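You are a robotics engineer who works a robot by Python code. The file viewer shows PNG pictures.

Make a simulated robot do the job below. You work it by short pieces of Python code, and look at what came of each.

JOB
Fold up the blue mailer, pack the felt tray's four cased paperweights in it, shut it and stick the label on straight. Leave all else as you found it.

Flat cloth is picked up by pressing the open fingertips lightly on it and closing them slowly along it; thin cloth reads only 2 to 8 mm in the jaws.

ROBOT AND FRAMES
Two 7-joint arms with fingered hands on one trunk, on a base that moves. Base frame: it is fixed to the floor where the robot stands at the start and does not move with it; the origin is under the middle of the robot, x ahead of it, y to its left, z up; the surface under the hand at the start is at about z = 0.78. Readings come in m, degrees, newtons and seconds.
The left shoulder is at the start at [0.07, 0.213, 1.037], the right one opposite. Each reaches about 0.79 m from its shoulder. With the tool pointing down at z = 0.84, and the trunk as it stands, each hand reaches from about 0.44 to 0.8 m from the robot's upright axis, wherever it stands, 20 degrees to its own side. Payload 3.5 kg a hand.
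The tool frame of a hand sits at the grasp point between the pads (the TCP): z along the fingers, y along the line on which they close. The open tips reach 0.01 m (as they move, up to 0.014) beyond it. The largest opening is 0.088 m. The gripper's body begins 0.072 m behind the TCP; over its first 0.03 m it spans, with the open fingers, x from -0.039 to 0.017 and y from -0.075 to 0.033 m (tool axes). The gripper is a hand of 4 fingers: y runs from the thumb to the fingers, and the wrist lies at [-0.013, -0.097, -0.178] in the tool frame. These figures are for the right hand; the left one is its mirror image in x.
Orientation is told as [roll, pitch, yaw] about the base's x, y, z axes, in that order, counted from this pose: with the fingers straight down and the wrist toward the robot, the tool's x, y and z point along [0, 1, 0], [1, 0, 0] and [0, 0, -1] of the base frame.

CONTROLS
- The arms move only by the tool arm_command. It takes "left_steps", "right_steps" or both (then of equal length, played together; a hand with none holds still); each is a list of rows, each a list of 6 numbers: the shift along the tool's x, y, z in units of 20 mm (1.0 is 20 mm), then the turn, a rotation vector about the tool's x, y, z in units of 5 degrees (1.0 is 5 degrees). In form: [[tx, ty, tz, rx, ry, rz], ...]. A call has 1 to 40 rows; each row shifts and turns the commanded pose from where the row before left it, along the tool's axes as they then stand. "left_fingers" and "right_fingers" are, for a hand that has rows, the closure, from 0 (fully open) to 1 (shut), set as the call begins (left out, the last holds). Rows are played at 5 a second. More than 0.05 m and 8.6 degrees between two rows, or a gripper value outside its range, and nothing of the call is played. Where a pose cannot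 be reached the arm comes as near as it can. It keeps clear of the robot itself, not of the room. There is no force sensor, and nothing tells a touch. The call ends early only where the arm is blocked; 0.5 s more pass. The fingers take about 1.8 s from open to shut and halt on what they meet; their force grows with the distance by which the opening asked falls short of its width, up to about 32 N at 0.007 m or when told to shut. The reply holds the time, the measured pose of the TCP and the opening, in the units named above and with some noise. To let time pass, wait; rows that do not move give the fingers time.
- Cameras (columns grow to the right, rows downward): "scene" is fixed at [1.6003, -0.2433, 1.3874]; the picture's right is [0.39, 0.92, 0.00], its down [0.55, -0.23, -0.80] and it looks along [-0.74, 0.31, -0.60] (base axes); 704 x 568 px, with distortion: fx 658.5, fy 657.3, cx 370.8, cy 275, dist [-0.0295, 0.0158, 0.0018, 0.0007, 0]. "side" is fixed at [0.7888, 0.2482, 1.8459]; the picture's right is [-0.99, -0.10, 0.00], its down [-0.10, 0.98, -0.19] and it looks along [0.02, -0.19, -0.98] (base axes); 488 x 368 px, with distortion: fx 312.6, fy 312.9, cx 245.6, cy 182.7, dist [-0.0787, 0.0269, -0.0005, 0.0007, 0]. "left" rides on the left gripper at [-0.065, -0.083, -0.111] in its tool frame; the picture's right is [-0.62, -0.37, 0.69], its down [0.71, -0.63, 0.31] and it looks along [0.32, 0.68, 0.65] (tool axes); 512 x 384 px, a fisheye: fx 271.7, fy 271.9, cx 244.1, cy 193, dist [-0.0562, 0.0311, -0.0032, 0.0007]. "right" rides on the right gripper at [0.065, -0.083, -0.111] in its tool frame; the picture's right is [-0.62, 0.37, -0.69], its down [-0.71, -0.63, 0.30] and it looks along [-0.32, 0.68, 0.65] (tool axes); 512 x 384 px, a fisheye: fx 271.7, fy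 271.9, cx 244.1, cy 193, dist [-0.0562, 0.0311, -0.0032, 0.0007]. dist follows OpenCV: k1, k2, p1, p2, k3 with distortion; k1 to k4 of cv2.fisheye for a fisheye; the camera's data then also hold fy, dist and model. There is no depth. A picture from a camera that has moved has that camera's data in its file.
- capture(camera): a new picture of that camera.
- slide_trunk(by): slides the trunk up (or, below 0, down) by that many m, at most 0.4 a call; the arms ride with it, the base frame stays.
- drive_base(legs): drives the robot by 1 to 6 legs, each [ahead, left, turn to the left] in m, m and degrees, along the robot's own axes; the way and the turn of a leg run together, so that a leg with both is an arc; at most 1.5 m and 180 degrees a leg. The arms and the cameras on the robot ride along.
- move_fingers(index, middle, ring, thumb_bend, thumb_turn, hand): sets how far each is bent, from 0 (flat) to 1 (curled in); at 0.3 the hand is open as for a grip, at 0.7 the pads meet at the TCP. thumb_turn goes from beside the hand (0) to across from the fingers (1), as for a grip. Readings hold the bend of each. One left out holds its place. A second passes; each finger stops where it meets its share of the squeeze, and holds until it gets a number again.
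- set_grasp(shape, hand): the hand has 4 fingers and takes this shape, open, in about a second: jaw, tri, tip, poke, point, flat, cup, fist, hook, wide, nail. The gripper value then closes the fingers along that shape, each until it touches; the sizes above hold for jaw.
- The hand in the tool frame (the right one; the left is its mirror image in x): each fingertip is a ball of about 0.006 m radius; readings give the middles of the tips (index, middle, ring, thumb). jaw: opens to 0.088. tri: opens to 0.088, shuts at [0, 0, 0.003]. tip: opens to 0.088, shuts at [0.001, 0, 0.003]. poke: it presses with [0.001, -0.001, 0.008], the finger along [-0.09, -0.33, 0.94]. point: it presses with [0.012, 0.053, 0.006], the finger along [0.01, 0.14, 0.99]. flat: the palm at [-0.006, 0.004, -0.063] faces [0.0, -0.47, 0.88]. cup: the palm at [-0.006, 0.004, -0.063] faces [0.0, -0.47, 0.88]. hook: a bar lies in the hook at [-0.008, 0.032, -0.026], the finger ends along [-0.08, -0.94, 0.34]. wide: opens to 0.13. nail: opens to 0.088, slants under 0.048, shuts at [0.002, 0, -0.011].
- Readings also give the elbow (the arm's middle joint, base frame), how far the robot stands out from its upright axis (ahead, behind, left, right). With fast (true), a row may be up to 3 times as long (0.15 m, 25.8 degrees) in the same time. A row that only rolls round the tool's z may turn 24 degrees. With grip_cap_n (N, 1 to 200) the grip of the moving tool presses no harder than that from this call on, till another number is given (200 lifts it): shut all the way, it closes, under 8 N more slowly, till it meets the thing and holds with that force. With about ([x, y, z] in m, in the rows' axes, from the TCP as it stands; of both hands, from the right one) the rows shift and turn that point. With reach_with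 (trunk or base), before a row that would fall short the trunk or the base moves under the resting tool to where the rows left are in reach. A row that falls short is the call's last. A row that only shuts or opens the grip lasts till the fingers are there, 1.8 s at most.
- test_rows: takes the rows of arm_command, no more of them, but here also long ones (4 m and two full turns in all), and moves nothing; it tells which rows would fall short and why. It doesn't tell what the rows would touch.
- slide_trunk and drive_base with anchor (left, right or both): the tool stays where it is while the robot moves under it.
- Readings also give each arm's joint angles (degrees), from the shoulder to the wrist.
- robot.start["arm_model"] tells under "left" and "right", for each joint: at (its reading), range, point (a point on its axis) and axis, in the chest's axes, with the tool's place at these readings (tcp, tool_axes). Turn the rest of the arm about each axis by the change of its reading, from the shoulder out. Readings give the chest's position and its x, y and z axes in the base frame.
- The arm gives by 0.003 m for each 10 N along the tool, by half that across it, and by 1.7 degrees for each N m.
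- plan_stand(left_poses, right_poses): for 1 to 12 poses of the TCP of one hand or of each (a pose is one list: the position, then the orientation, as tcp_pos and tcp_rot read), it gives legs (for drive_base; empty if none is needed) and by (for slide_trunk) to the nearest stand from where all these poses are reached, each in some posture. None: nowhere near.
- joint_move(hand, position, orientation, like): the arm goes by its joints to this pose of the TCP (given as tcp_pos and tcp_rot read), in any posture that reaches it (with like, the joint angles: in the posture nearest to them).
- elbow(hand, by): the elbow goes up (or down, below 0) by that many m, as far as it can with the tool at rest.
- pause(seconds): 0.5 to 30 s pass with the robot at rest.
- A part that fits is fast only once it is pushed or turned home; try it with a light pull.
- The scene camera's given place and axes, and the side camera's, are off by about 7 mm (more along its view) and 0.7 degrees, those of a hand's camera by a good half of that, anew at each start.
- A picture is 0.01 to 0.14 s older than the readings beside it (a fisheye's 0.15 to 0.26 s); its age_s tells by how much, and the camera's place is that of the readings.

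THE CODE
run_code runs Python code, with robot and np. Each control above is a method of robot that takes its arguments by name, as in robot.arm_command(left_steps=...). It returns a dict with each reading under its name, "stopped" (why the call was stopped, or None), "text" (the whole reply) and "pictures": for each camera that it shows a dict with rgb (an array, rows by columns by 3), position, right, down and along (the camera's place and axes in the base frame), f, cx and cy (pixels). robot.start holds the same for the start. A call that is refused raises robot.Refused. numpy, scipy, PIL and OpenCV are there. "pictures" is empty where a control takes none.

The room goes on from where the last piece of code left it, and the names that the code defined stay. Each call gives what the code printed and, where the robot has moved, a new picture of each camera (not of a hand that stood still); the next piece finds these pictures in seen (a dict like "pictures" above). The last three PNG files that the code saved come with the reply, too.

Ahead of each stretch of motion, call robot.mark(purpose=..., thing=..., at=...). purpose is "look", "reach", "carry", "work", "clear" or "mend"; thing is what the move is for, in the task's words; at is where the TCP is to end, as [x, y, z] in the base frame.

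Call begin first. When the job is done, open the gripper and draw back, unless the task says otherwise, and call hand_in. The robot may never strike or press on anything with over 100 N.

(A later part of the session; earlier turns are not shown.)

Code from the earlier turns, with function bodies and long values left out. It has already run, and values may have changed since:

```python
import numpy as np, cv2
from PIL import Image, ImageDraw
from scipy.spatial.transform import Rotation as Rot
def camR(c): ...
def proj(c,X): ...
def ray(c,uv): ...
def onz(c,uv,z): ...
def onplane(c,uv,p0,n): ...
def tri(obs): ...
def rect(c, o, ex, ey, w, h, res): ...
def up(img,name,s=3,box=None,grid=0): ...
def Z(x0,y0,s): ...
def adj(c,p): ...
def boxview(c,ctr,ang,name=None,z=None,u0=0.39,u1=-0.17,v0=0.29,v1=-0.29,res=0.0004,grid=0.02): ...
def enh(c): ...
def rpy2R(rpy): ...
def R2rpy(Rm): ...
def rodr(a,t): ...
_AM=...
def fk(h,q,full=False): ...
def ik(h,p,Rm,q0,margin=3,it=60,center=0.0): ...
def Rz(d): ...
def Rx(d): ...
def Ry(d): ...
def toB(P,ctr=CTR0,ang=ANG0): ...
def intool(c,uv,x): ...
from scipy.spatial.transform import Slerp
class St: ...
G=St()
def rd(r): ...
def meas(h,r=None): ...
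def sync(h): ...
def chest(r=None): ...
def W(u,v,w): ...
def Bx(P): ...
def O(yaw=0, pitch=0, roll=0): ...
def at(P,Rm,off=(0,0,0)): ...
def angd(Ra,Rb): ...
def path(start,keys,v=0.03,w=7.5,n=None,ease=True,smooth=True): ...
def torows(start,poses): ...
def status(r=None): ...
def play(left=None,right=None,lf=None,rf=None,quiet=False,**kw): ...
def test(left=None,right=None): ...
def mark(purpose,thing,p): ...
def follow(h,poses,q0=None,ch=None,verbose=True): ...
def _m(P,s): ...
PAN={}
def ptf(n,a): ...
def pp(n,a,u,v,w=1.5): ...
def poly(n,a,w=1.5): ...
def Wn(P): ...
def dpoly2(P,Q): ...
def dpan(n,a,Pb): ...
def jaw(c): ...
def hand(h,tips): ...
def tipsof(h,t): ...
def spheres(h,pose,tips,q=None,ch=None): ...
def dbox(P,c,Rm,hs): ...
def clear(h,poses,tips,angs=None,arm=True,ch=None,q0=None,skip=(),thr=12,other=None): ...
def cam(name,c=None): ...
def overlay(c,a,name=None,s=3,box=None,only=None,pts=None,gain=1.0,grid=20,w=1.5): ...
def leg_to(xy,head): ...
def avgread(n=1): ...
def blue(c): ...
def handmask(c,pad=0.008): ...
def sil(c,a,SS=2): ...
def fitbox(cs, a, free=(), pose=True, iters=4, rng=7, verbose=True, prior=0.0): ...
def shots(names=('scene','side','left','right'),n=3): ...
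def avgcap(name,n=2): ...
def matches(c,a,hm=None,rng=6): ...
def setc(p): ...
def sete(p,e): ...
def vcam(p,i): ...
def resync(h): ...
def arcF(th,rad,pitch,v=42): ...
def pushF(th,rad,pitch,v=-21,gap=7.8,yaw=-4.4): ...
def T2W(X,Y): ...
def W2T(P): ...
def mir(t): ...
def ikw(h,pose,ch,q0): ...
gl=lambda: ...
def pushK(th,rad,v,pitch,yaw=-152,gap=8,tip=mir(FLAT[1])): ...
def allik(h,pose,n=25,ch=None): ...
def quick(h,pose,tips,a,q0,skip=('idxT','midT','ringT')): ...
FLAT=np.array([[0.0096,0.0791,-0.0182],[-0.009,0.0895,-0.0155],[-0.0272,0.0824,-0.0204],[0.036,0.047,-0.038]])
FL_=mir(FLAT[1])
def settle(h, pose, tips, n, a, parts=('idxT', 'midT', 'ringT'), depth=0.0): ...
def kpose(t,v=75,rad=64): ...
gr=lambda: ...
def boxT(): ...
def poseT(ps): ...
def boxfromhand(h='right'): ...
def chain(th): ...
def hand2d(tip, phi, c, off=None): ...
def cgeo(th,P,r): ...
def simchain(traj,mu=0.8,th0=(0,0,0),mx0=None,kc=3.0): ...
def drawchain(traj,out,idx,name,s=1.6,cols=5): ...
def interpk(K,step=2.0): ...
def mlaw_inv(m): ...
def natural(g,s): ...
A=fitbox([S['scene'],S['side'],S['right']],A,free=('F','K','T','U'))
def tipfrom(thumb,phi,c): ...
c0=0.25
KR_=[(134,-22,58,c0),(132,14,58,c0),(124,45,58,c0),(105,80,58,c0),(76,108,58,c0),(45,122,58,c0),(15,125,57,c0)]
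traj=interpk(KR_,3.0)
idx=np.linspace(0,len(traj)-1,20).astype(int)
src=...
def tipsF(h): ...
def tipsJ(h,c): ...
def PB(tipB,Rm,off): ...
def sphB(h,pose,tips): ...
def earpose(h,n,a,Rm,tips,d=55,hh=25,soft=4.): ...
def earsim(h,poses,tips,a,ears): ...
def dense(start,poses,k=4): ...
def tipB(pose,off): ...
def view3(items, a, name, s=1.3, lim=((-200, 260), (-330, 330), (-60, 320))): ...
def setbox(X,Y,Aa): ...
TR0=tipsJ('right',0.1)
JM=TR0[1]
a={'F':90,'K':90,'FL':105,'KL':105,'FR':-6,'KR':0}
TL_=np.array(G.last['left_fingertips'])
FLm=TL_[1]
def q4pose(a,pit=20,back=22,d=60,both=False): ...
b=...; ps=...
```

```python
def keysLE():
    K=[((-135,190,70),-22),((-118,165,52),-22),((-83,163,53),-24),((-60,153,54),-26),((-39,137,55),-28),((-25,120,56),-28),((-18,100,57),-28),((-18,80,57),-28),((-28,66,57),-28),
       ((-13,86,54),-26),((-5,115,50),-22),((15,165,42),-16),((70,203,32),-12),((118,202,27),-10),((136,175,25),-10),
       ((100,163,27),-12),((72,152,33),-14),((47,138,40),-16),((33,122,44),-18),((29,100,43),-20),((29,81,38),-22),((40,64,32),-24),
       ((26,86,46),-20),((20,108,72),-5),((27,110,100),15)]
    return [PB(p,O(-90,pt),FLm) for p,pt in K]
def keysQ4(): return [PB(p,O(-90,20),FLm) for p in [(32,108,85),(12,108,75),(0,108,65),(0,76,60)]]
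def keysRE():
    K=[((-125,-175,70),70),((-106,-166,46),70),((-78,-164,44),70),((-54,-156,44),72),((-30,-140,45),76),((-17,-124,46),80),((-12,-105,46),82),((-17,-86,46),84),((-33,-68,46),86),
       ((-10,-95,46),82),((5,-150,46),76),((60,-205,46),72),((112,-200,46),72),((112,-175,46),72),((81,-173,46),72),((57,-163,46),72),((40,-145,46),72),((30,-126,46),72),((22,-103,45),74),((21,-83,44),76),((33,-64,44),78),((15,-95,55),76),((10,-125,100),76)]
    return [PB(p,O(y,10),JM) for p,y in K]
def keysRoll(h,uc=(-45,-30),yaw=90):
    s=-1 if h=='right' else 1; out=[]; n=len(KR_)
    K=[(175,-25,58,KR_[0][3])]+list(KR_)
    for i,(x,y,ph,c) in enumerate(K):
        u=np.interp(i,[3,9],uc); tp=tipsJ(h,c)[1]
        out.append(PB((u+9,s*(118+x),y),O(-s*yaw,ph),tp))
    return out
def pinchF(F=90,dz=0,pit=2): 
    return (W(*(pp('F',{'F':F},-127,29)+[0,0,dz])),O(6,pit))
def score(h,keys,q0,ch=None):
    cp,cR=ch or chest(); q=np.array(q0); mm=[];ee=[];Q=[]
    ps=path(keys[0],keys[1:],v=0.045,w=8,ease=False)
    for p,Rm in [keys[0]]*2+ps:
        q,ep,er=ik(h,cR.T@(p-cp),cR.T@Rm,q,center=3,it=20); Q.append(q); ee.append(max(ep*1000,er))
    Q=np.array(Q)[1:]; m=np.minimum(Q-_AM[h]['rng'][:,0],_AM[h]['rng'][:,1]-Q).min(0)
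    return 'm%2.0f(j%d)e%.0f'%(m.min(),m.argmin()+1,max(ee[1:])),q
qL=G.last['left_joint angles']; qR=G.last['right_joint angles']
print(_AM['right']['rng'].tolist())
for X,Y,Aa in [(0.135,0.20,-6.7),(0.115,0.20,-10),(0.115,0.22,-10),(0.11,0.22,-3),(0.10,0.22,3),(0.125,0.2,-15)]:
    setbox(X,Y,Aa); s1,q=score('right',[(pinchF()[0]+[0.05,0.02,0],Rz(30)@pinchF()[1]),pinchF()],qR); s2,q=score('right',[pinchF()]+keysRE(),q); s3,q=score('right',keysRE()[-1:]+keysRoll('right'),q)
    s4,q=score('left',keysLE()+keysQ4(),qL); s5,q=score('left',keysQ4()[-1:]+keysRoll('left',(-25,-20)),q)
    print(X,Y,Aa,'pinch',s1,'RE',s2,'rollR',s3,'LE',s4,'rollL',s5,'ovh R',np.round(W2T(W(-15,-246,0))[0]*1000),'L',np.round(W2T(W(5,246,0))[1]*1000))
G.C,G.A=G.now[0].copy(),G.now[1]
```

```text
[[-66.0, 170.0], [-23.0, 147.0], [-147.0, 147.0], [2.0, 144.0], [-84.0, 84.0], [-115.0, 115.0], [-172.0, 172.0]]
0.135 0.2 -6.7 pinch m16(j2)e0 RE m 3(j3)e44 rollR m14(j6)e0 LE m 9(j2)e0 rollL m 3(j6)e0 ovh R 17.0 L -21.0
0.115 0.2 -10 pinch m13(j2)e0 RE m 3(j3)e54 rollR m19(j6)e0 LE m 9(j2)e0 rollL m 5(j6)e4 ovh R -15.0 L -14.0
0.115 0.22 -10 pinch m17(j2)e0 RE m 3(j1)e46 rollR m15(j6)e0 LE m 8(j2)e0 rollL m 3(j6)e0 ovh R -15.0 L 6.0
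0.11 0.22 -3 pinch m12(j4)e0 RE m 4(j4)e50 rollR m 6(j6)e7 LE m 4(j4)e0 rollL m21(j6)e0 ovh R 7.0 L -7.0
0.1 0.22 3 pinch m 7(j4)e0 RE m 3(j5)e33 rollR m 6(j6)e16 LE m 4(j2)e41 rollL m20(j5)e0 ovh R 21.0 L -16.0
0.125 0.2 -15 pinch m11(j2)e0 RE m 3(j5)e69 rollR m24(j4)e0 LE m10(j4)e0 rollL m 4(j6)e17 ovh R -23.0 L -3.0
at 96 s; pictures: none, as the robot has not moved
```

```python
G.C,G.A=G.now[0].copy(),G.now[1]
G.HB=np.linalg.inv(poseT(meas('right')))@boxT()
def handfor():
    T=boxT()@np.linalg.inv(G.HB); return (T[:3,3],T[:3,:3])
print('now hand in box',np.round(Bx(meas('right')[0]),1), np.round(R2rpy(Rz(-G.A)@meas('right')[1]),1))
CAND=(0.115,0.20,-10)
turn=[]
c0_,a0_=G.now; setbox(*CAND); c1_,a1_=G.C.copy(),G.A
for t in (0.33,0.66,1):
    G.C=c0_+(c1_-c0_)*t; G.A=a0_+(a1_-a0_)*t; turn.append(handfor())
ks=turn+[pinchF(),(pinchF()[0]+[0,0,0.06],pinchF()[1])]+keysRE()[::2]+keysRoll('right')[::2]
print(len(ks)); print(robot.test_rows(right_steps=torows(G.cmd['right'],ks))['text'][:900])
ksl=keysLE()+keysQ4()+keysRoll('left',(-25,-20))[::2]
print(len(ksl)); print(robot.test_rows(left_steps=torows(G.cmd['left'],ksl))['text'][:900])
Q=follow('right',path(G.cmd['right'],ks[:9],v=0.04,w=8,ease=False)); print(np.round(Q))
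G.C,G.A=G.now[0].copy(),G.now[1]
```

```text
now hand in box [-87.6  26.4  49.4] [ -0.1 -12.2   6.5]
25
right hand would fall short: row 6, 7, 8 (row 6: joint 4 at its end (1 is at the shoulder); short by 0.193 m and 48.0 degrees; another posture of the arm reaches the last pose; with reach_with the robot looks for a place from which the rows are in reach)
right fingertips at the last pose, as now bent (base frame): [[0.467, 0.216, 0.825], [0.481, 0.212, 0.825], [0.494, 0.209, 0.828], [0.469, 0.206, 0.826]]
37
every row is in reach
left fingertips at the last pose, as now bent (base frame): [[0.494, 0.344, 0.847], [0.511, 0.333, 0.844], [0.53, 0.337, 0.848], [0.476, 0.382, 0.866]]
 unreachable right 15 18.5 5.0 [118.  27.  87. 139.  75.  13.  -2.]
 unreachable right 16 33.2 9.3 [104.  45. 100. 139.  75.   7. -29.]
 unreachable right 17 38.7 11.2 [ 79.  61. 125. 139.  75.  -2. -55.]
 unreachable right 18 35.8 10.4 [ 59.  77. 140. 139.  65. -12. -76.]
 unreachable right 19 27.9 8.1 [ 75.  92. 113. 139.  49. -20. -92.]
 unreachable right 20 18.4 5.3 [ 110.   96.   76.  139.   51.  -24. -103.]
 unreachable right 21 6.3 1.8 [ 114.   93.   66.  139.   46.  -16. -104.]
[[ 121.   17.   43.  109.   -1.   -3.  -71.]
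 [ 122.   19.   44.  117.    3.    8.  -65.]
 [ 124.   19.   46.  123.    8.   18.  -57.]
 [ 125.   18.   48.  128.   15.   27.  -46.]
 [ 126.   14.   52.  132.   25.   35.  -30.]
 [ 128.    7.   55.  134.   38.   39.   -9.]
 [ 129.   -0.   59.  135.   52.   39.   13.]
 [ 131.   -8.   61.  135.   63.   35.   32.]
 [ 133.  -15.   63.  134.   69.   29.   46.]
 [ 135.  -19.   64.  132.   72.   22.   56.]
 [ 134.  -13.   64.  128.   67.   16.   45.]
 [ 135.   -8.   66.  126.   65.   10.   38.]
 [ 141.   -4.   70.  125.   65.    3.   35.]
 [ 140.    2.   69.  131.   62.    9.   28.]
 [ 139.   10.   68.  139.   59.   15.   19.]
 [ 118.   27.   87.  139.   75.   13.   -2.]
 [ 104.   45.  100.  139.   75.    7.  -29.]
 [  79.   61.  125.  139.   75.   -2.  -55.]
 [  59.   77.  140.  139.   65.  -12.  -76.]
 [  75.   92.  113.  139.   49.  -20.  -92.]
 [ 110.   96.   76.  139.   51.  -24. -103.]
 [ 114.   93.   66.  139.   46.  -16. -104.]
 [ 112.   84.   64.  133.   41.  -14. -105.]
 [ 111.   74.   64.  124.   37.  -18. -106.]
 [ 109.   64.   64.  117.   34.  -22. -107.]]
at 96 s; pictures: scene, side
```

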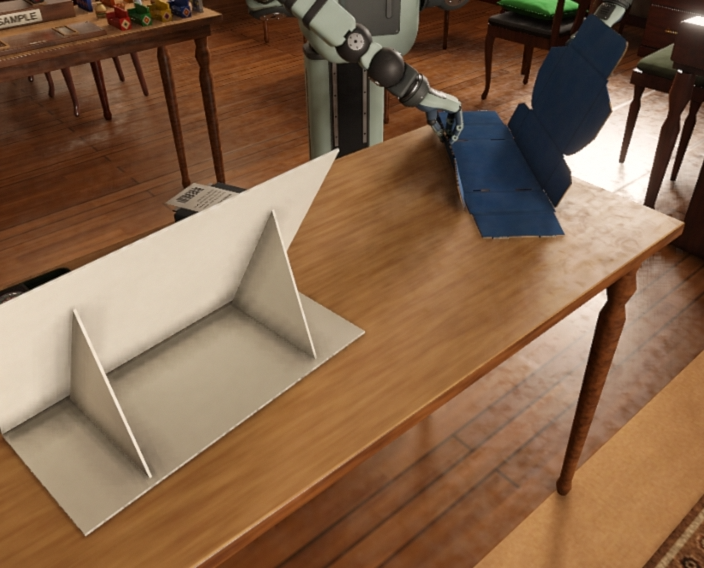

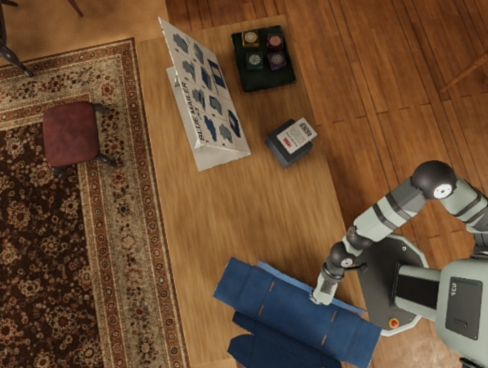

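```python
setbox(*CAND)
cp0,cR0=chest()
def chs(back,left,turn_,upz): return (cp0+Rz(-6.2)@np.array([-back,left,upz]),Rz(turn_)@cR0)
def allscore(ch):
    pf=pinchF(); s1,q=score('right',[(pf[0]+[0.05,0.02,0],Rz(30)@pf[1]),pf],qR,ch); s2,q=score('right',[pf,(pf[0]+[0,0,0.05],pf[1])]+keysRE(),q,ch); s3,q=score('right',keysRE()[-1:]+keysRoll('right'),q,ch)
    s4,q=score('left',keysLE()+keysQ4(),qL,ch); s5,q=score('left',keysQ4()[-1:]+keysRoll('left',(-25,-20)),q,ch)
    return 'pinch',s1,'RE',s2,'rollR',s3,'LE',s4,'rollL',s5
for prm in [(0.05,0,0,0),(0.09,0,0,0),(0.13,0,0,0),(0.09,-0.03,0,0),(0.09,0.03,-4,0),(0.09,0,0,-0.05),(0.0,0,0,0.1),(0.05,0,0,0.05)]:
    print(prm,*allscore(chs(*prm)))
G.C,G.A=G.now[0].copy(),G.now[1]
```

```text
(0.05, 0, 0, 0) pinch m18(j2)e0 RE m 3(j4)e9 rollR m15(j6)e0 LE m 9(j4)e7 rollL m 4(j6)e11
(0.09, 0, 0, 0) pinch m20(j2)e0 RE m 8(j4)e0 rollR m 5(j6)e2 LE m15(j4)e64 rollL m 3(j6)e55
(0.13, 0, 0, 0) pinch m21(j2)e0 RE m17(j4)e0 rollR m 6(j6)e12 LE m 9(j4)e102 rollL m 7(j6)e75
(0.09, -0.03, 0, 0) pinch m15(j2)e0 RE m 7(j4)e0 rollR m13(j6)e0 LE m12(j4)e66 rollL m 3(j6)e34
(0.09, 0.03, -4, 0) pinch m21(j2)e0 RE m12(j4)e0 rollR m 6(j6)e10 LE m15(j2)e37 rollL m 3(j6)e17
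(0.09, 0, 0, -0.05) pinch m21(j2)e0 RE m 9(j4)e0 rollR m14(j6)e0 LE m16(j2)e59 rollL m 6(j6)e16
(0.0, 0, 0, 0.1) pinch m 8(j2)e0 RE m 3(j4)e26 rollR m 3(j6)e3 LE m12(j2)e0 rollL m10(j6)e24
(0.05, 0, 0, 0.05) pinch m16(j2)e0 RE m 3(j4)e8 rollR m 4(j6)e2 LE m13(j2)e10 rollL m 3(j6)e27
at 96 s; pictures: none, as the robot has not moved
```

```python
def keysRE():
    K=[((-10,5,110),15,0),((5,-50,125),45,0),((-35,-135,120),80,6),((-106,-178,100),100,14),((-108,-172,50),100,14),((-80,-169,44),98,14),((-57,-160,44),95,12),((-37,-141,44),92,10),((-23,-122,45),90,10),((-14,-104,46),90,10),((-17,-85,46),90,10),((-33,-68,46),90,10),
       ((-10,-95,46),88,10),((5,-150,46),82,10),((60,-205,46),74,10),((112,-200,46),72,10),((112,-175,46),72,10),((81,-173,46),72,10),((57,-163,46),72,10),((40,-145,46),72,10),((30,-126,46),72,10),((22,-103,45),74,10),((21,-83,44),76,10),((33,-64,44),78,10),((15,-95,55),78,10),((10,-125,100),80,15)]
    return [PB(p,O(y,pt),JM) for p,y,pt in K]
for cand in [(0.115,0.20,-10),(0.12,0.205,-13),(0.125,0.2,-15)]:
    setbox(*cand); print(cand,*allscore(chs(0,0,0,0)))
    c1_,a1_=G.C.copy(),G.A; turn=[]
    for t in (0.33,0.66,1):
        G.C=c0_+(c1_-c0_)*t; G.A=a0_+(a1_-a0_)*t; turn.append(handfor())
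    ks=turn+[pinchF(),(pinchF()[0]+[0,0,0.05],pinchF()[1])]+keysRE()[:6]+keysRE()[7::2]+keysRoll('right')[::2]
    print(len(ks),robot.test_rows(right_steps=torows(G.cmd['right'],ks))['text'][:200])
G.C,G.A=G.now[0].copy(),G.now[1]
```

```text
(0.115, 0.2, -10) pinch m13(j2)e0 RE m13(j2)e0 rollR m18(j6)e0 LE m 9(j2)e0 rollL m 5(j6)e4
29 every row is in reach
right fingertips at the last pose, as now bent (base frame): [[0.467, 0.216, 0.824], [0.481, 0.213, 0.824], [0.494, 0.209, 0.827], [0.469, 0.206, 0.826]]
(0.12, 0.205, -13) pinch m13(j2)e0 RE m12(j2)e0 rollR m22(j6)e0 LE m10(j2)e0 rollL m 4(j6)e8
29 every row is in reach
right fingertips at the last pose, as now bent (base frame): [[0.468, 0.216, 0.824], [0.482, 0.212, 0.824], [0.495, 0.208, 0.827], [0.469, 0.205, 0.825]]
(0.125, 0.2, -15) pinch m11(j2)e0 RE m10(j2)e0 rollR m26(j4)e0 LE m10(j4)e0 rollL m 4(j6)e17
29 right hand would fall short: row 3 (row 3: the arm would meet the robot's body; short by 0.001 m and 3.0 degrees; another posture of the arm reaches the last pose; with reach_with the robot looks for
at 96 s; pictures: scene, side
```

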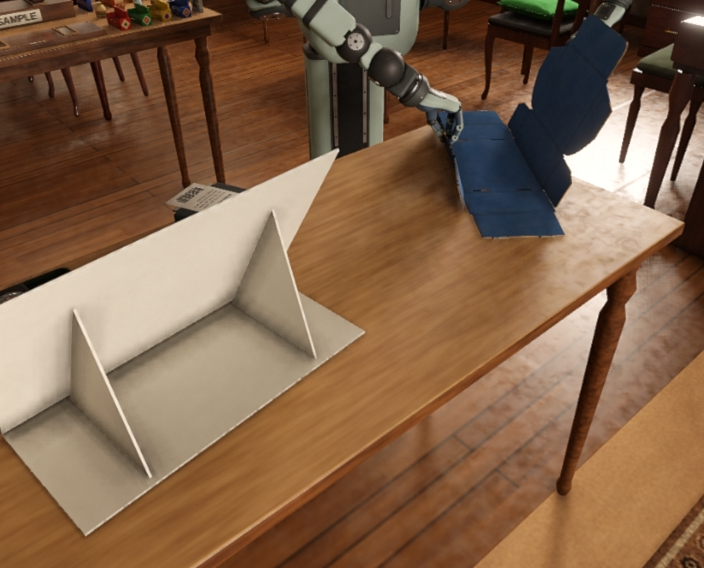

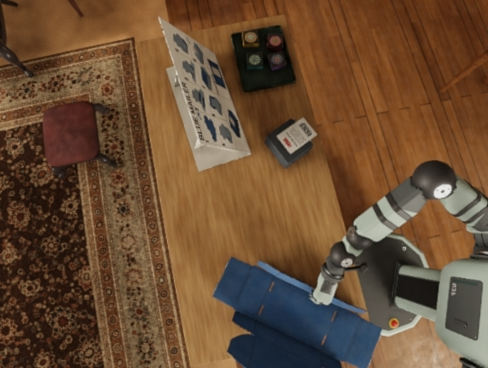

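```python
CAND=(0.113,0.20,-9)
setbox(*CAND); c1_,a1_=G.C.copy(),G.A
hov=PB((-140,205,85),O(-90,-20),FLm)
N_=16; ts=(1-np.cos(np.pi*np.arange(1,N_+1)/N_))/2*0.5+0.5*np.arange(1,N_+1)/N_
pr=[];BP=[]
for t in ts:
    G.C=c0_+(c1_-c0_)*t; G.A=a0_+(a1_-a0_)*t; pr.append(handfor()); BP.append((G.C.copy(),G.A))
mid=(hov[0]*0.55+G.cmd['left'][0]*0.45+[-0.01,0.04,0.02],Slerp([0,1],Rot.from_matrix([G.cmd['left'][1],hov[1]]))(0.55).as_matrix())
pl=[G.cmd['left']]*4+path(G.cmd['left'],[mid,hov],n=12)
print(len(pl),len(pr))
def angs(i):
    G.C,G.A=BP[i]; return A
clear('left',pl,TL_,angs,thr=60,other=lambda i:spheres('right',pr[i],G.last['right_fingertips']))
clear('right',pr,G.last['right_fingertips'],None,thr=40)
test(pl,pr)
G.C,G.A=G.now[0].copy(),G.now[1]
```

```text
16 16
left clear: FL/ringT 43@15, FL/midT 46@15, FL/ring 50@15, FL/mid 52@15
   q end [ 151.  -11.  -47.  130.  -52.  -37. -103.] min margin [15. 12. 78. 14. 20. 63. 67.]
right clear: table/thT 39@0
   q end [136. -20.  64. 133.  72.  21.  57.] min margin [34.  3. 83.  8. 12. 75. 98.]
every row is in reach
left fingertips at the last pose, as now bent (base frame): [[0.394, 0.547, 0.872], [0.412, 0.537, 0.865], [0.431, 0.54, 0.872], [0.374, 0.575, 0.901]]
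right fingertips at the last pose, as now bent (base frame): [[0.437, 0.358, 0.827], [0.435, 0.343, 0.827], [0.433, 0.33, 0.83], [0.427, 0.355, 0.826]]
at 96 s; pictures: scene, side
```

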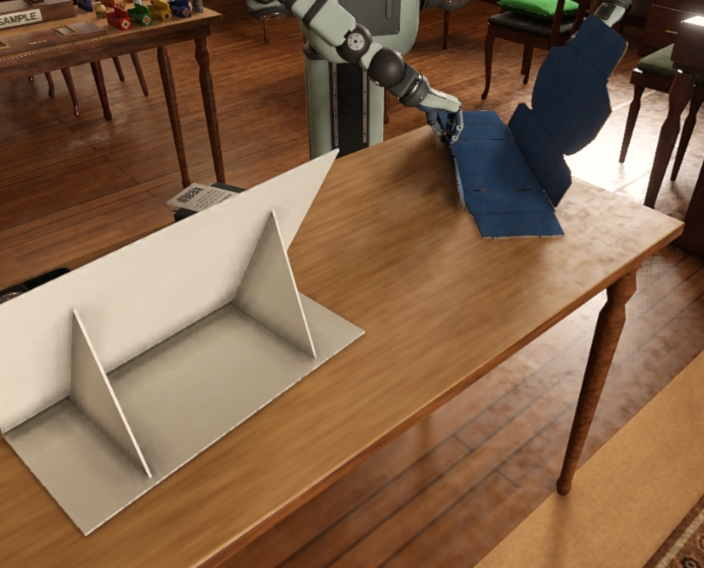

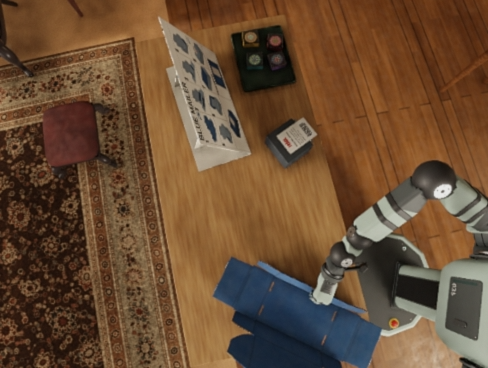

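```python
mark('carry','blue mailer',pr[-1])
play(pl,pr,quiet=True)
boxfromhand(); status()
S=shots(n=1)
A=fitbox([S['scene'],S['side'],S['right'],S['left']],A,free=('F','K'),iters=6,rng=13)
print(W2T(G.C),G.A); status()
overlay(S['side'],A,'a.png',s=2.5,grid=0); overlay(S['left'],A,'b.png',s=2,grid=0)
```

```text
left B [-148.2  291.3  100.1] err mm [-1.1  0.4 -0.7] deg 0.2 flat gap 0.0 bend [0.0, 0.0, 0.0, 0.7, 0.0] q [147.3, -14.8, -51.9, 130.7, -59.6, -35.8, -102.8]
    tips B [[-158.8, 208.3, 90.9], [-140.6, 202.1, 84.3], [-122.0, 208.0, 91.4], [-182.5, 234.0, 120.7]]
right B [-87.6  26.5  50.1] err mm [-0.5  3.5  0.7] deg 0.2 jaw gap 0.0003 bend [0.71, 0.72, 0.72, 0.67, 1.0] q [130.5, -17.7, 67.7, 132.7, 79.7, 21.9, 57.2]
    tips B [[-86.9, 30.9, 47.5], [-86.3, 17.2, 47.0], [-85.0, 5.1, 49.6], [-96.5, 26.0, 46.2]]
t 100.5 stopped None chest [0.0633, 0.3699, 1.0353]
fit: shift from start [-139.5  170.9] ang -4.65 {'F': 74.8, 'K': 62.8} n 673 med 0.68 {'F': 65, 'K': 32}
[0.117 0.192] -4.653514400028084
left B [-126.8  296.5  100.1] err mm [-1.1  0.5 -0.7] deg 0.2 flat gap 0.0 bend [0.0, 0.0, 0.0, 0.7, 0.0] q [147.3, -14.8, -51.9, 130.7, -59.6, -35.8, -102.8]
    tips B [[-143.4, 214.5, 90.9], [-125.8, 206.9, 84.3], [-106.8, 211.5, 91.4], [-165.2, 241.8, 120.7]]
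right B [-85.9  27.9  50.1] err mm [-0.2  3.5  0.7] deg 0.2 jaw gap 0.0003 bend [0.71, 0.72, 0.72, 0.67, 1.0] q [130.5, -17.7, 67.7, 132.7, 79.7, 21.9, 57.2]
    tips B [[-84.8, 32.3, 47.5], [-85.3, 18.5, 47.0], [-84.8, 6.4, 49.6], [-94.8, 28.1, 46.2]]
t 100.5 stopped None chest [0.0633, 0.3699, 1.0353]
at 100 s; pictures: scene, right, left, side, a.png, b.png
```

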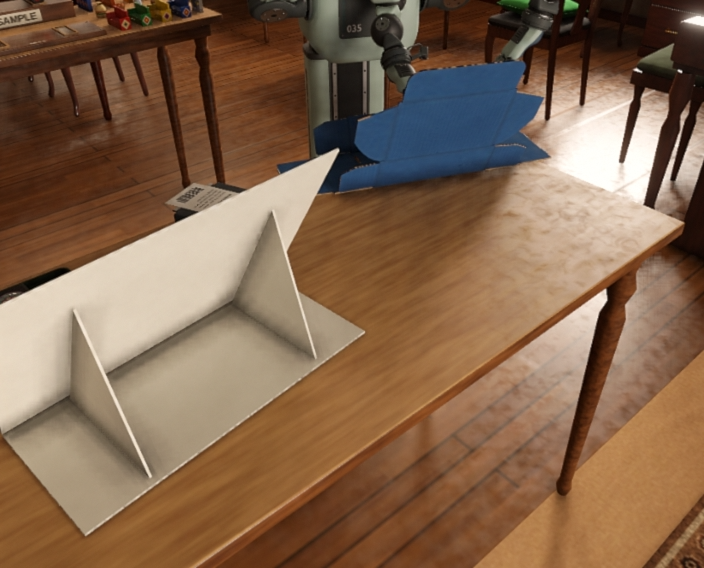

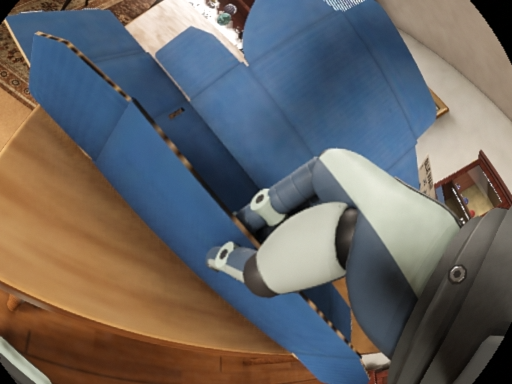

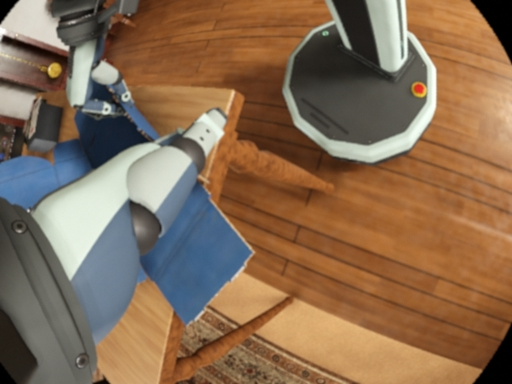

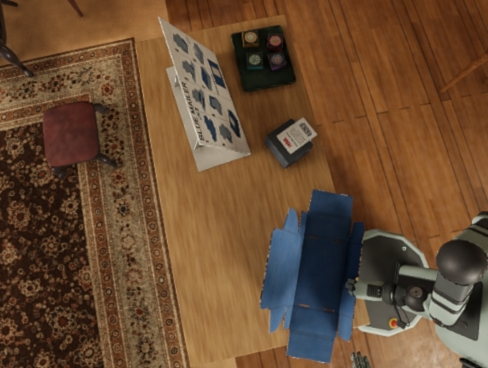

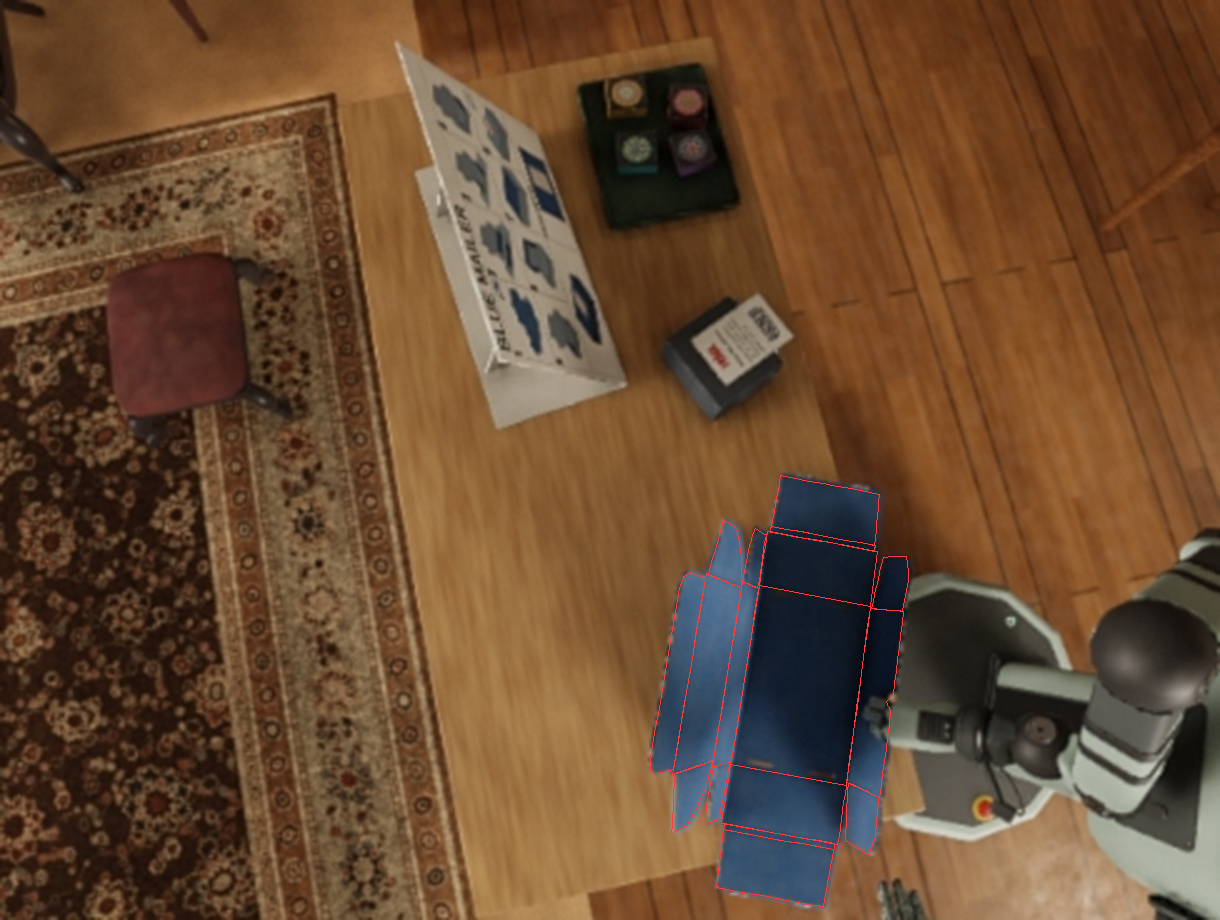

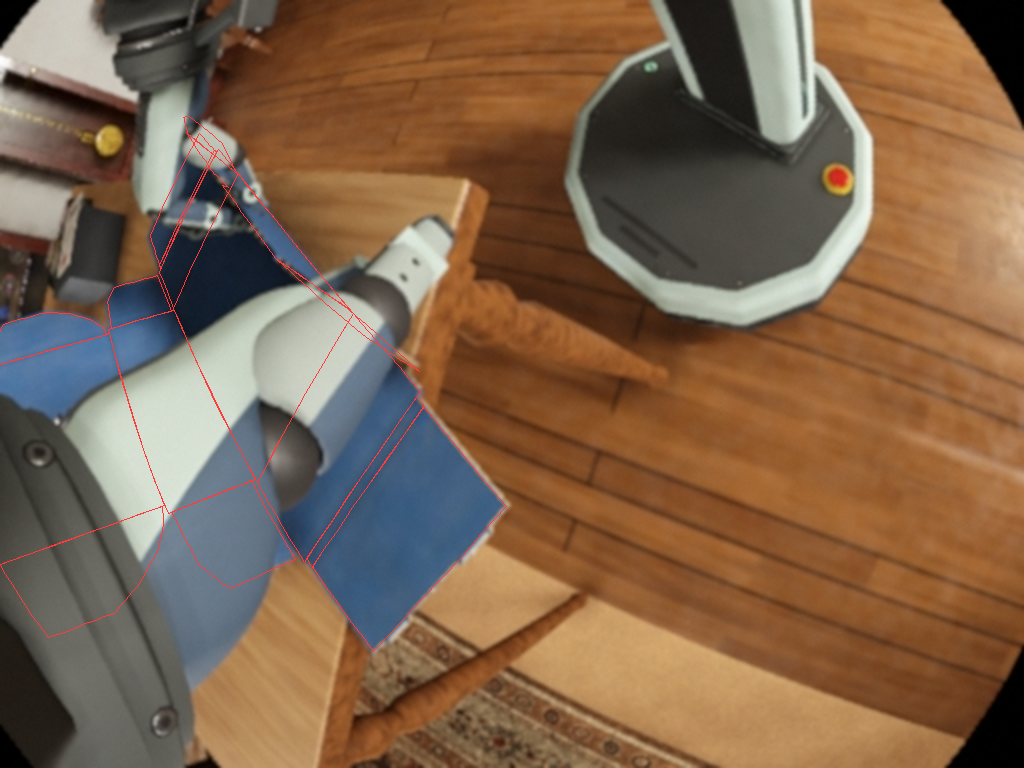

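```python
resync('left')
cR_=G.cmd['right']; mR=meas('right'); off=cR_[0]-mR[0]
def pinR(u,w,pit): return (W(u,26.5,w),O(2.2,pit))
pr=path(cR_,[pinR(-85,46.5,12),pinR(-79,47,8),pinR(-72.5,47,5)],n=6)
pl=path(G.cmd['left'],[PB((-122,180,66),O(-90,-22),FLm),PB((-112,166,54),O(-90,-22),FLm)],n=6)
clear('left',pl,TL_,lambda i:{**A,'F':[75,76,79,83,87,90][i]},thr=25)
mark('work','blue mailer (hold front wall upright)',pr[-1])
play(pl,pr)
S=shots(('side','right','left'),n=1)
A=fitbox([S['side'],S['right'],S['left']],{**A,'F':88},free=('F','K','FL'),iters=5,rng=9)
print(W2T(G.C),G.A)
overlay(S['right'],A,'a.png',s=2,grid=0)
```

```text
left clear: FL/ringT 3@5, FL/ring 3@5, FL/mid 21@5, FL/midT 22@5
   q end [154. -10. -30. 134. -40. -28. -95.] min margin [16.  9. 99.  9. 29. 81. 70.]
left B [-118.2  255.6   73.2] err mm [1.9 1.  0.3] deg 0.4 flat gap 0.0 bend [0.0, 0.0, 0.0, 0.7, 0.0] q [150.4, -15.0, -36.5, 133.7, -48.4, -27.0, -94.4]
    tips B [[-128.4, 172.9, 61.3], [-110.2, 166.9, 54.7], [-91.6, 172.7, 62.1], [-152.4, 197.5, 91.8]]
right B [-73.1  27.1  50.1] err mm [-0.6  0.6  3.1] deg 0.1 jaw gap 0.0003 bend [0.71, 0.72, 0.72, 0.67, 1.0] q [130.6, -10.2, 66.1, 127.5, 69.8, 17.1, 42.1]
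    tips B [[-72.3, 31.4, 47.4], [-72.8, 17.7, 47.0], [-72.2, 4.2, 49.5], [-82.4, 27.2, 47.4]]
t 102.8 stopped None chest [0.0629, 0.3695, 1.0368]
fit: shift from start [-138.9  170.7] ang -5.49 {'F': 88.0, 'K': 62.9, 'FL': -8.8} n 489 med 0.56 {'F': 78, 'K': 0, 'FL': 20}
[0.117 0.192] -5.49386156938456
at 103 s; pictures: scene, right, left, side, a.png
```

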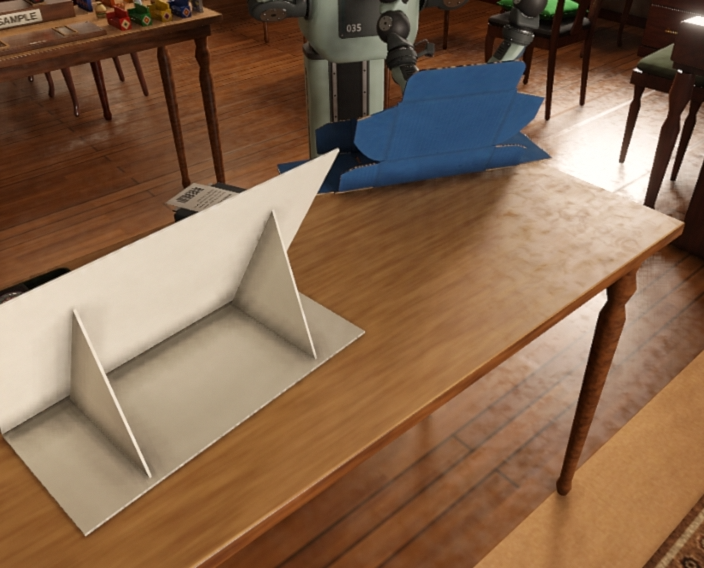

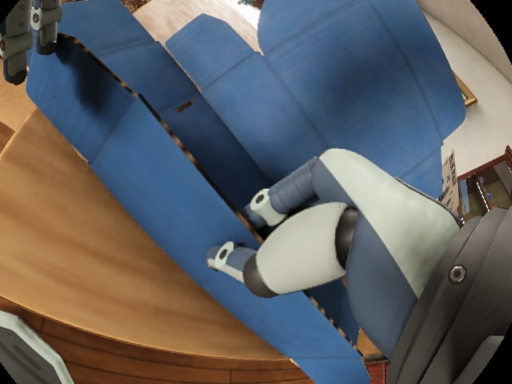

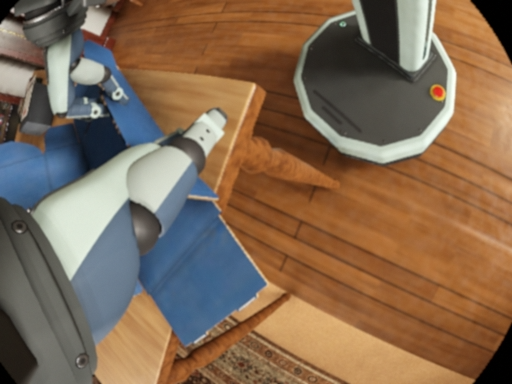

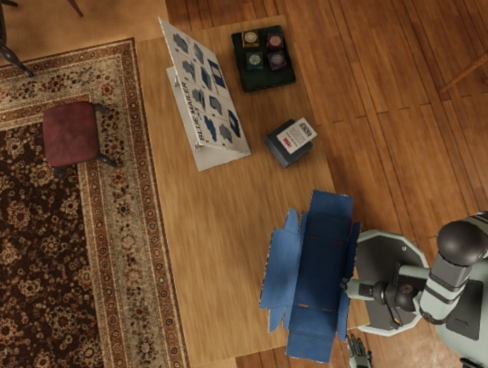

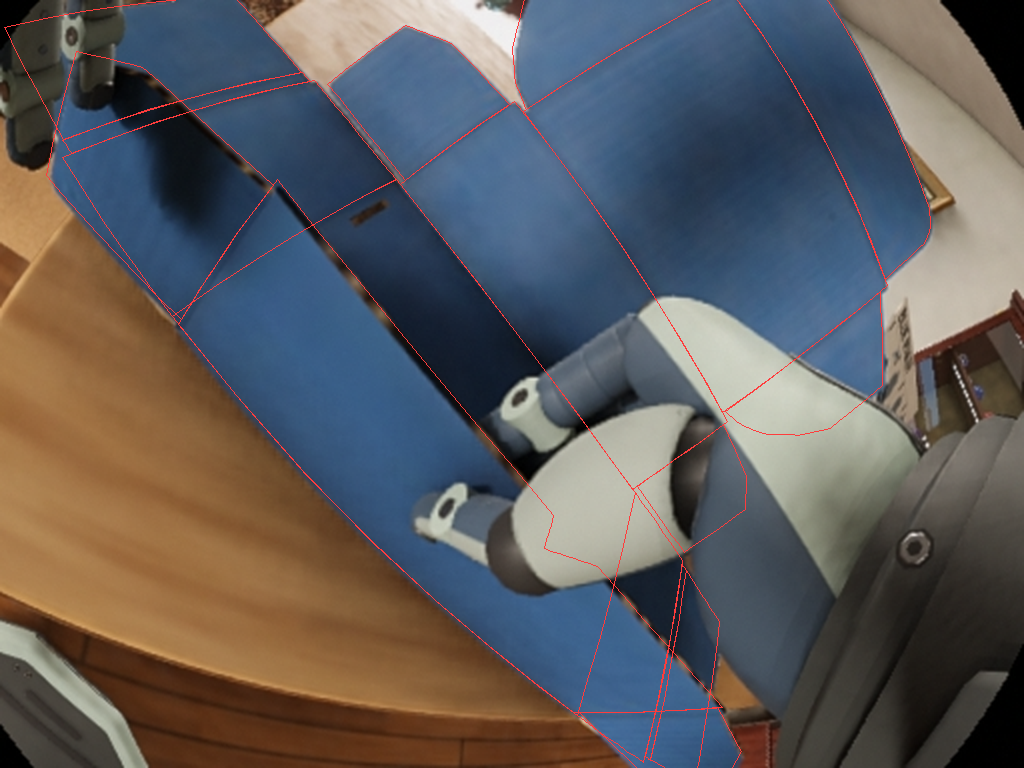

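```python
A.update(F=89,FL=-6)
for e in [-2,20,45,70,90,110,130,150]:
    b={**A,'K':61,'FL':80,'KL':e}; ps,c=earpose('left','KL',b,O(-90,-10 if e<30 else -18),TL_,56,20); P,r,N=sphB('left',ps,TL_)
    oth=min(((dpan(n,b,P)-r).min(),n) for n in PAN if n!='KL')
    print(e,np.round(tipB(ps,FLm)),c,'other %.0f %s'%oth)
K1=[((-83,163,54),-24),((-60,153,54),-26),((-40,137,55),-28),((-26,120,56),-28),((-19,100,57),-28),((-20,80,57),-28),((-31,65,57),-28)]
K2=[((-14,86,55),-26),((0,122,50),-22),((25,170,42),-16),((75,205,32),-10),((122,204,27),-6),((142,178,25),-5)]
k1=[PB(p,O(-90,pt),FLm) for p,pt in K1]; k2=[PB(p,O(-90,pt),FLm) for p,pt in K2]
p1=path(G.cmd['left'],k1,v=0.016,w=6); p2=path(p1[-1],k2,v=0.03,w=7)
pl=p1+[p1[-1]]*2+p2; print(len(p1),len(p2))
D=dense(G.cmd['left'],pl,3); es=earsim('left',D,TL_,A,['FL','KL'])
for i in range(2,len(D),3): print(i//3,np.round(tipB(D[i],FLm)),es[i][0]['FL'],es[i][0]['KL'],es[i][1])
oR=spheres('right',meas('right'),G.last['right_fingertips'],G.last['right_joint angles'])
clear('left',pl,TL_,lambda i:es[3*i+2][0],other=oR)
test(pl)
```

```text
-2 [124. 163.   3.] ('idx', 76, 40) other 22 SL
20 [ 97. 164.  18.] ('idx', 74, 35) other 14 SL
45 [ 74. 154.  30.] ('idxT', 57, 19) other 21 SL
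70 [ 52. 138.  40.] ('idxT', 66, 17) other 31 SL
90 [ 38. 122.  44.] ('midT', 55, 18) other 18 FL
110 [ 31. 101.  43.] ('midT', 61, 14) other 10 FL
130 [31. 81. 38.] ('ringT', 51, 24) other 8 FL
150 [39. 65. 30.] ('ringT', 54, 21) other 16 FL
12 11
0 [-101.  165.   54.] 3.0 -2 {'FL': ('ringT', 55, 59)}
1 [-88. 164.  54.] 17.0 -2 {'FL': ('ringT', 54, 59)}
2 [-75. 161.  54.] 31.0 -2 {'FL': ('ringT', 55, 59)}
3 [-62. 154.  54.] 46.0 -2 {'FL': ('ringT', 56, 59)}
4 [-50. 146.  55.] 60.0 -2 {'FL': ('ringT', 58, 60)}
5 [-38. 135.  55.] 73.5 -2 {'FL': ('ringT', 63, 60)}
6 [-27. 122.  56.] 90.0 -2 {'FL': ('midT', 50, 53)}
7 [-21. 107.  57.] 105.0 -2 {'FL': ('midT', 57, 54)}
8 [-19.  92.  57.] 123.0 -2 {'FL': ('idxT', 43, 62)}
9 [-20.  79.  57.] 136.5 -2 {'FL': ('idxT', 49, 62)}
10 [-26.  70.  57.] 147.5 -2 {'FL': ('idxT', 51, 62)}
11 [-31.  65.  57.] 155.5 -2 {'FL': ('idxT', 52, 62)}
12 [-31.  65.  57.] 155.5 -2 {'FL': ('idxT', 52, 62)}
13 [-31.  65.  57.] 155.5 -2 {'FL': ('idxT', 52, 62)}
14 [-16.  83.  55.] 129.0 -2 {'FL': ('idxT', 50, 60)}
15 [ -6. 105.  53.] 104.0 -2 {'FL': ('midT', 71, 49)}
16 [  2. 127.  49.] 80.5 -2 {'FL': ('idxT', 64, 53)}
17 [ 13. 150.  46.] 80.0 -2 {}
18 [ 26. 171.  42.] 80.0 -2 {}
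19 [ 47. 191.  37.] 80.0 -2 {}
20 [ 72. 205.  32.] 80.0 -2 {}
21 [100. 206.  29.] 80.0 -2 {}
22 [123. 204.  27.] 80.0 -2 {}
23 [136. 191.  25.] 80.0 -2 {}
24 [142. 178.  25.] 80.0 -2 {}
left clear: FL/ringT 0@0, FL/idxT 0@10, FL/midT 0@15, FL/ring 1@0, FL/idx 1@10, FL/mid 2@16, other/idxT 26@11, other/idx 27@11
   q end [109.  26.  17.  52. -15. -66. -93.] min margin [ 19.  10. 115.  14.  40.  49.  70.]
every row is in reach
left fingertips at the last pose, as now bent (base frame): [[0.661, 0.494, 0.811], [0.679, 0.484, 0.807], [0.698, 0.489, 0.811], [0.64, 0.528, 0.833]]
at 103 s; pictures: scene, side
```

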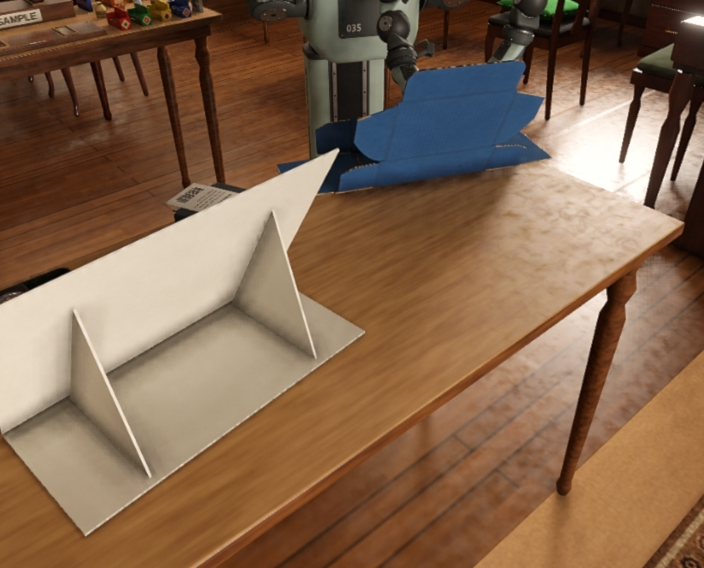

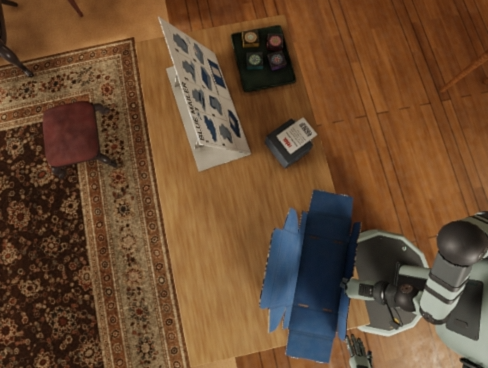

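```python
K1=[((-83,163,52),-24),((-60,153,51),-26),((-40,137,51),-28),((-26,120,52),-28),((-19,100,52),-28),((-20,80,52),-28),((-31,65,52),-28)]
k1=[PB(p,O(-90,pt),FLm) for p,pt in K1]
p1=path(G.cmd['left'],k1,v=0.016,w=6)
pr=[(G.cmd['right'][0]-[0,0,0.0012],G.cmd['right'][1])]
mark('work','blue mailer (left front ear)',p1[-1])
play(p1,pr)
S=shots(('side','right'),n=1)
A=fitbox([S['side'],S['right']],{**A,'FL':152},free=('F','K'),iters=4,rng=7)
overlay(S['right'],A,'a.png',s=2,grid=0); overlay(S['side'],A,'b.png',s=6,box=(250,200,400,368),grid=0)
```

```text
left B [-38.8 152.3  81.1] err mm [0.3 1.2 1.1] deg 0.2 flat gap 0.0 bend [0.0, 0.0, 0.0, 0.7, 0.0] q [151.3, -11.9, -2.9, 114.0, -25.2, -33.8, -70.9]
    tips B [[-47.5, 71.1, 61.0], [-30.4, 66.2, 53.1], [-9.7, 69.1, 59.8], [-72.6, 92.4, 93.5]]
right B [-73.8  25.8  49.9] err mm [-0.3  0.5  4.1] deg 0.0 jaw gap 0.0003 bend [0.71, 0.72, 0.72, 0.67, 1.0] q [130.5, -10.3, 65.9, 127.4, 69.7, 17.3, 42.1]
    tips B [[-73.1, 30.1, 47.2], [-73.4, 16.4, 46.8], [-72.6, 2.9, 49.3], [-83.1, 25.8, 47.2]]
t 105.6 stopped None chest [0.062, 0.3692, 1.0379]
fit: shift from start [-139.9  170.6] ang -5.42 {'F': 89.2, 'K': 62.7} n 329 med 0.50 {'F': 50, 'K': 0}
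at 106 s; pictures: scene, left, side, a.png, b.png
```

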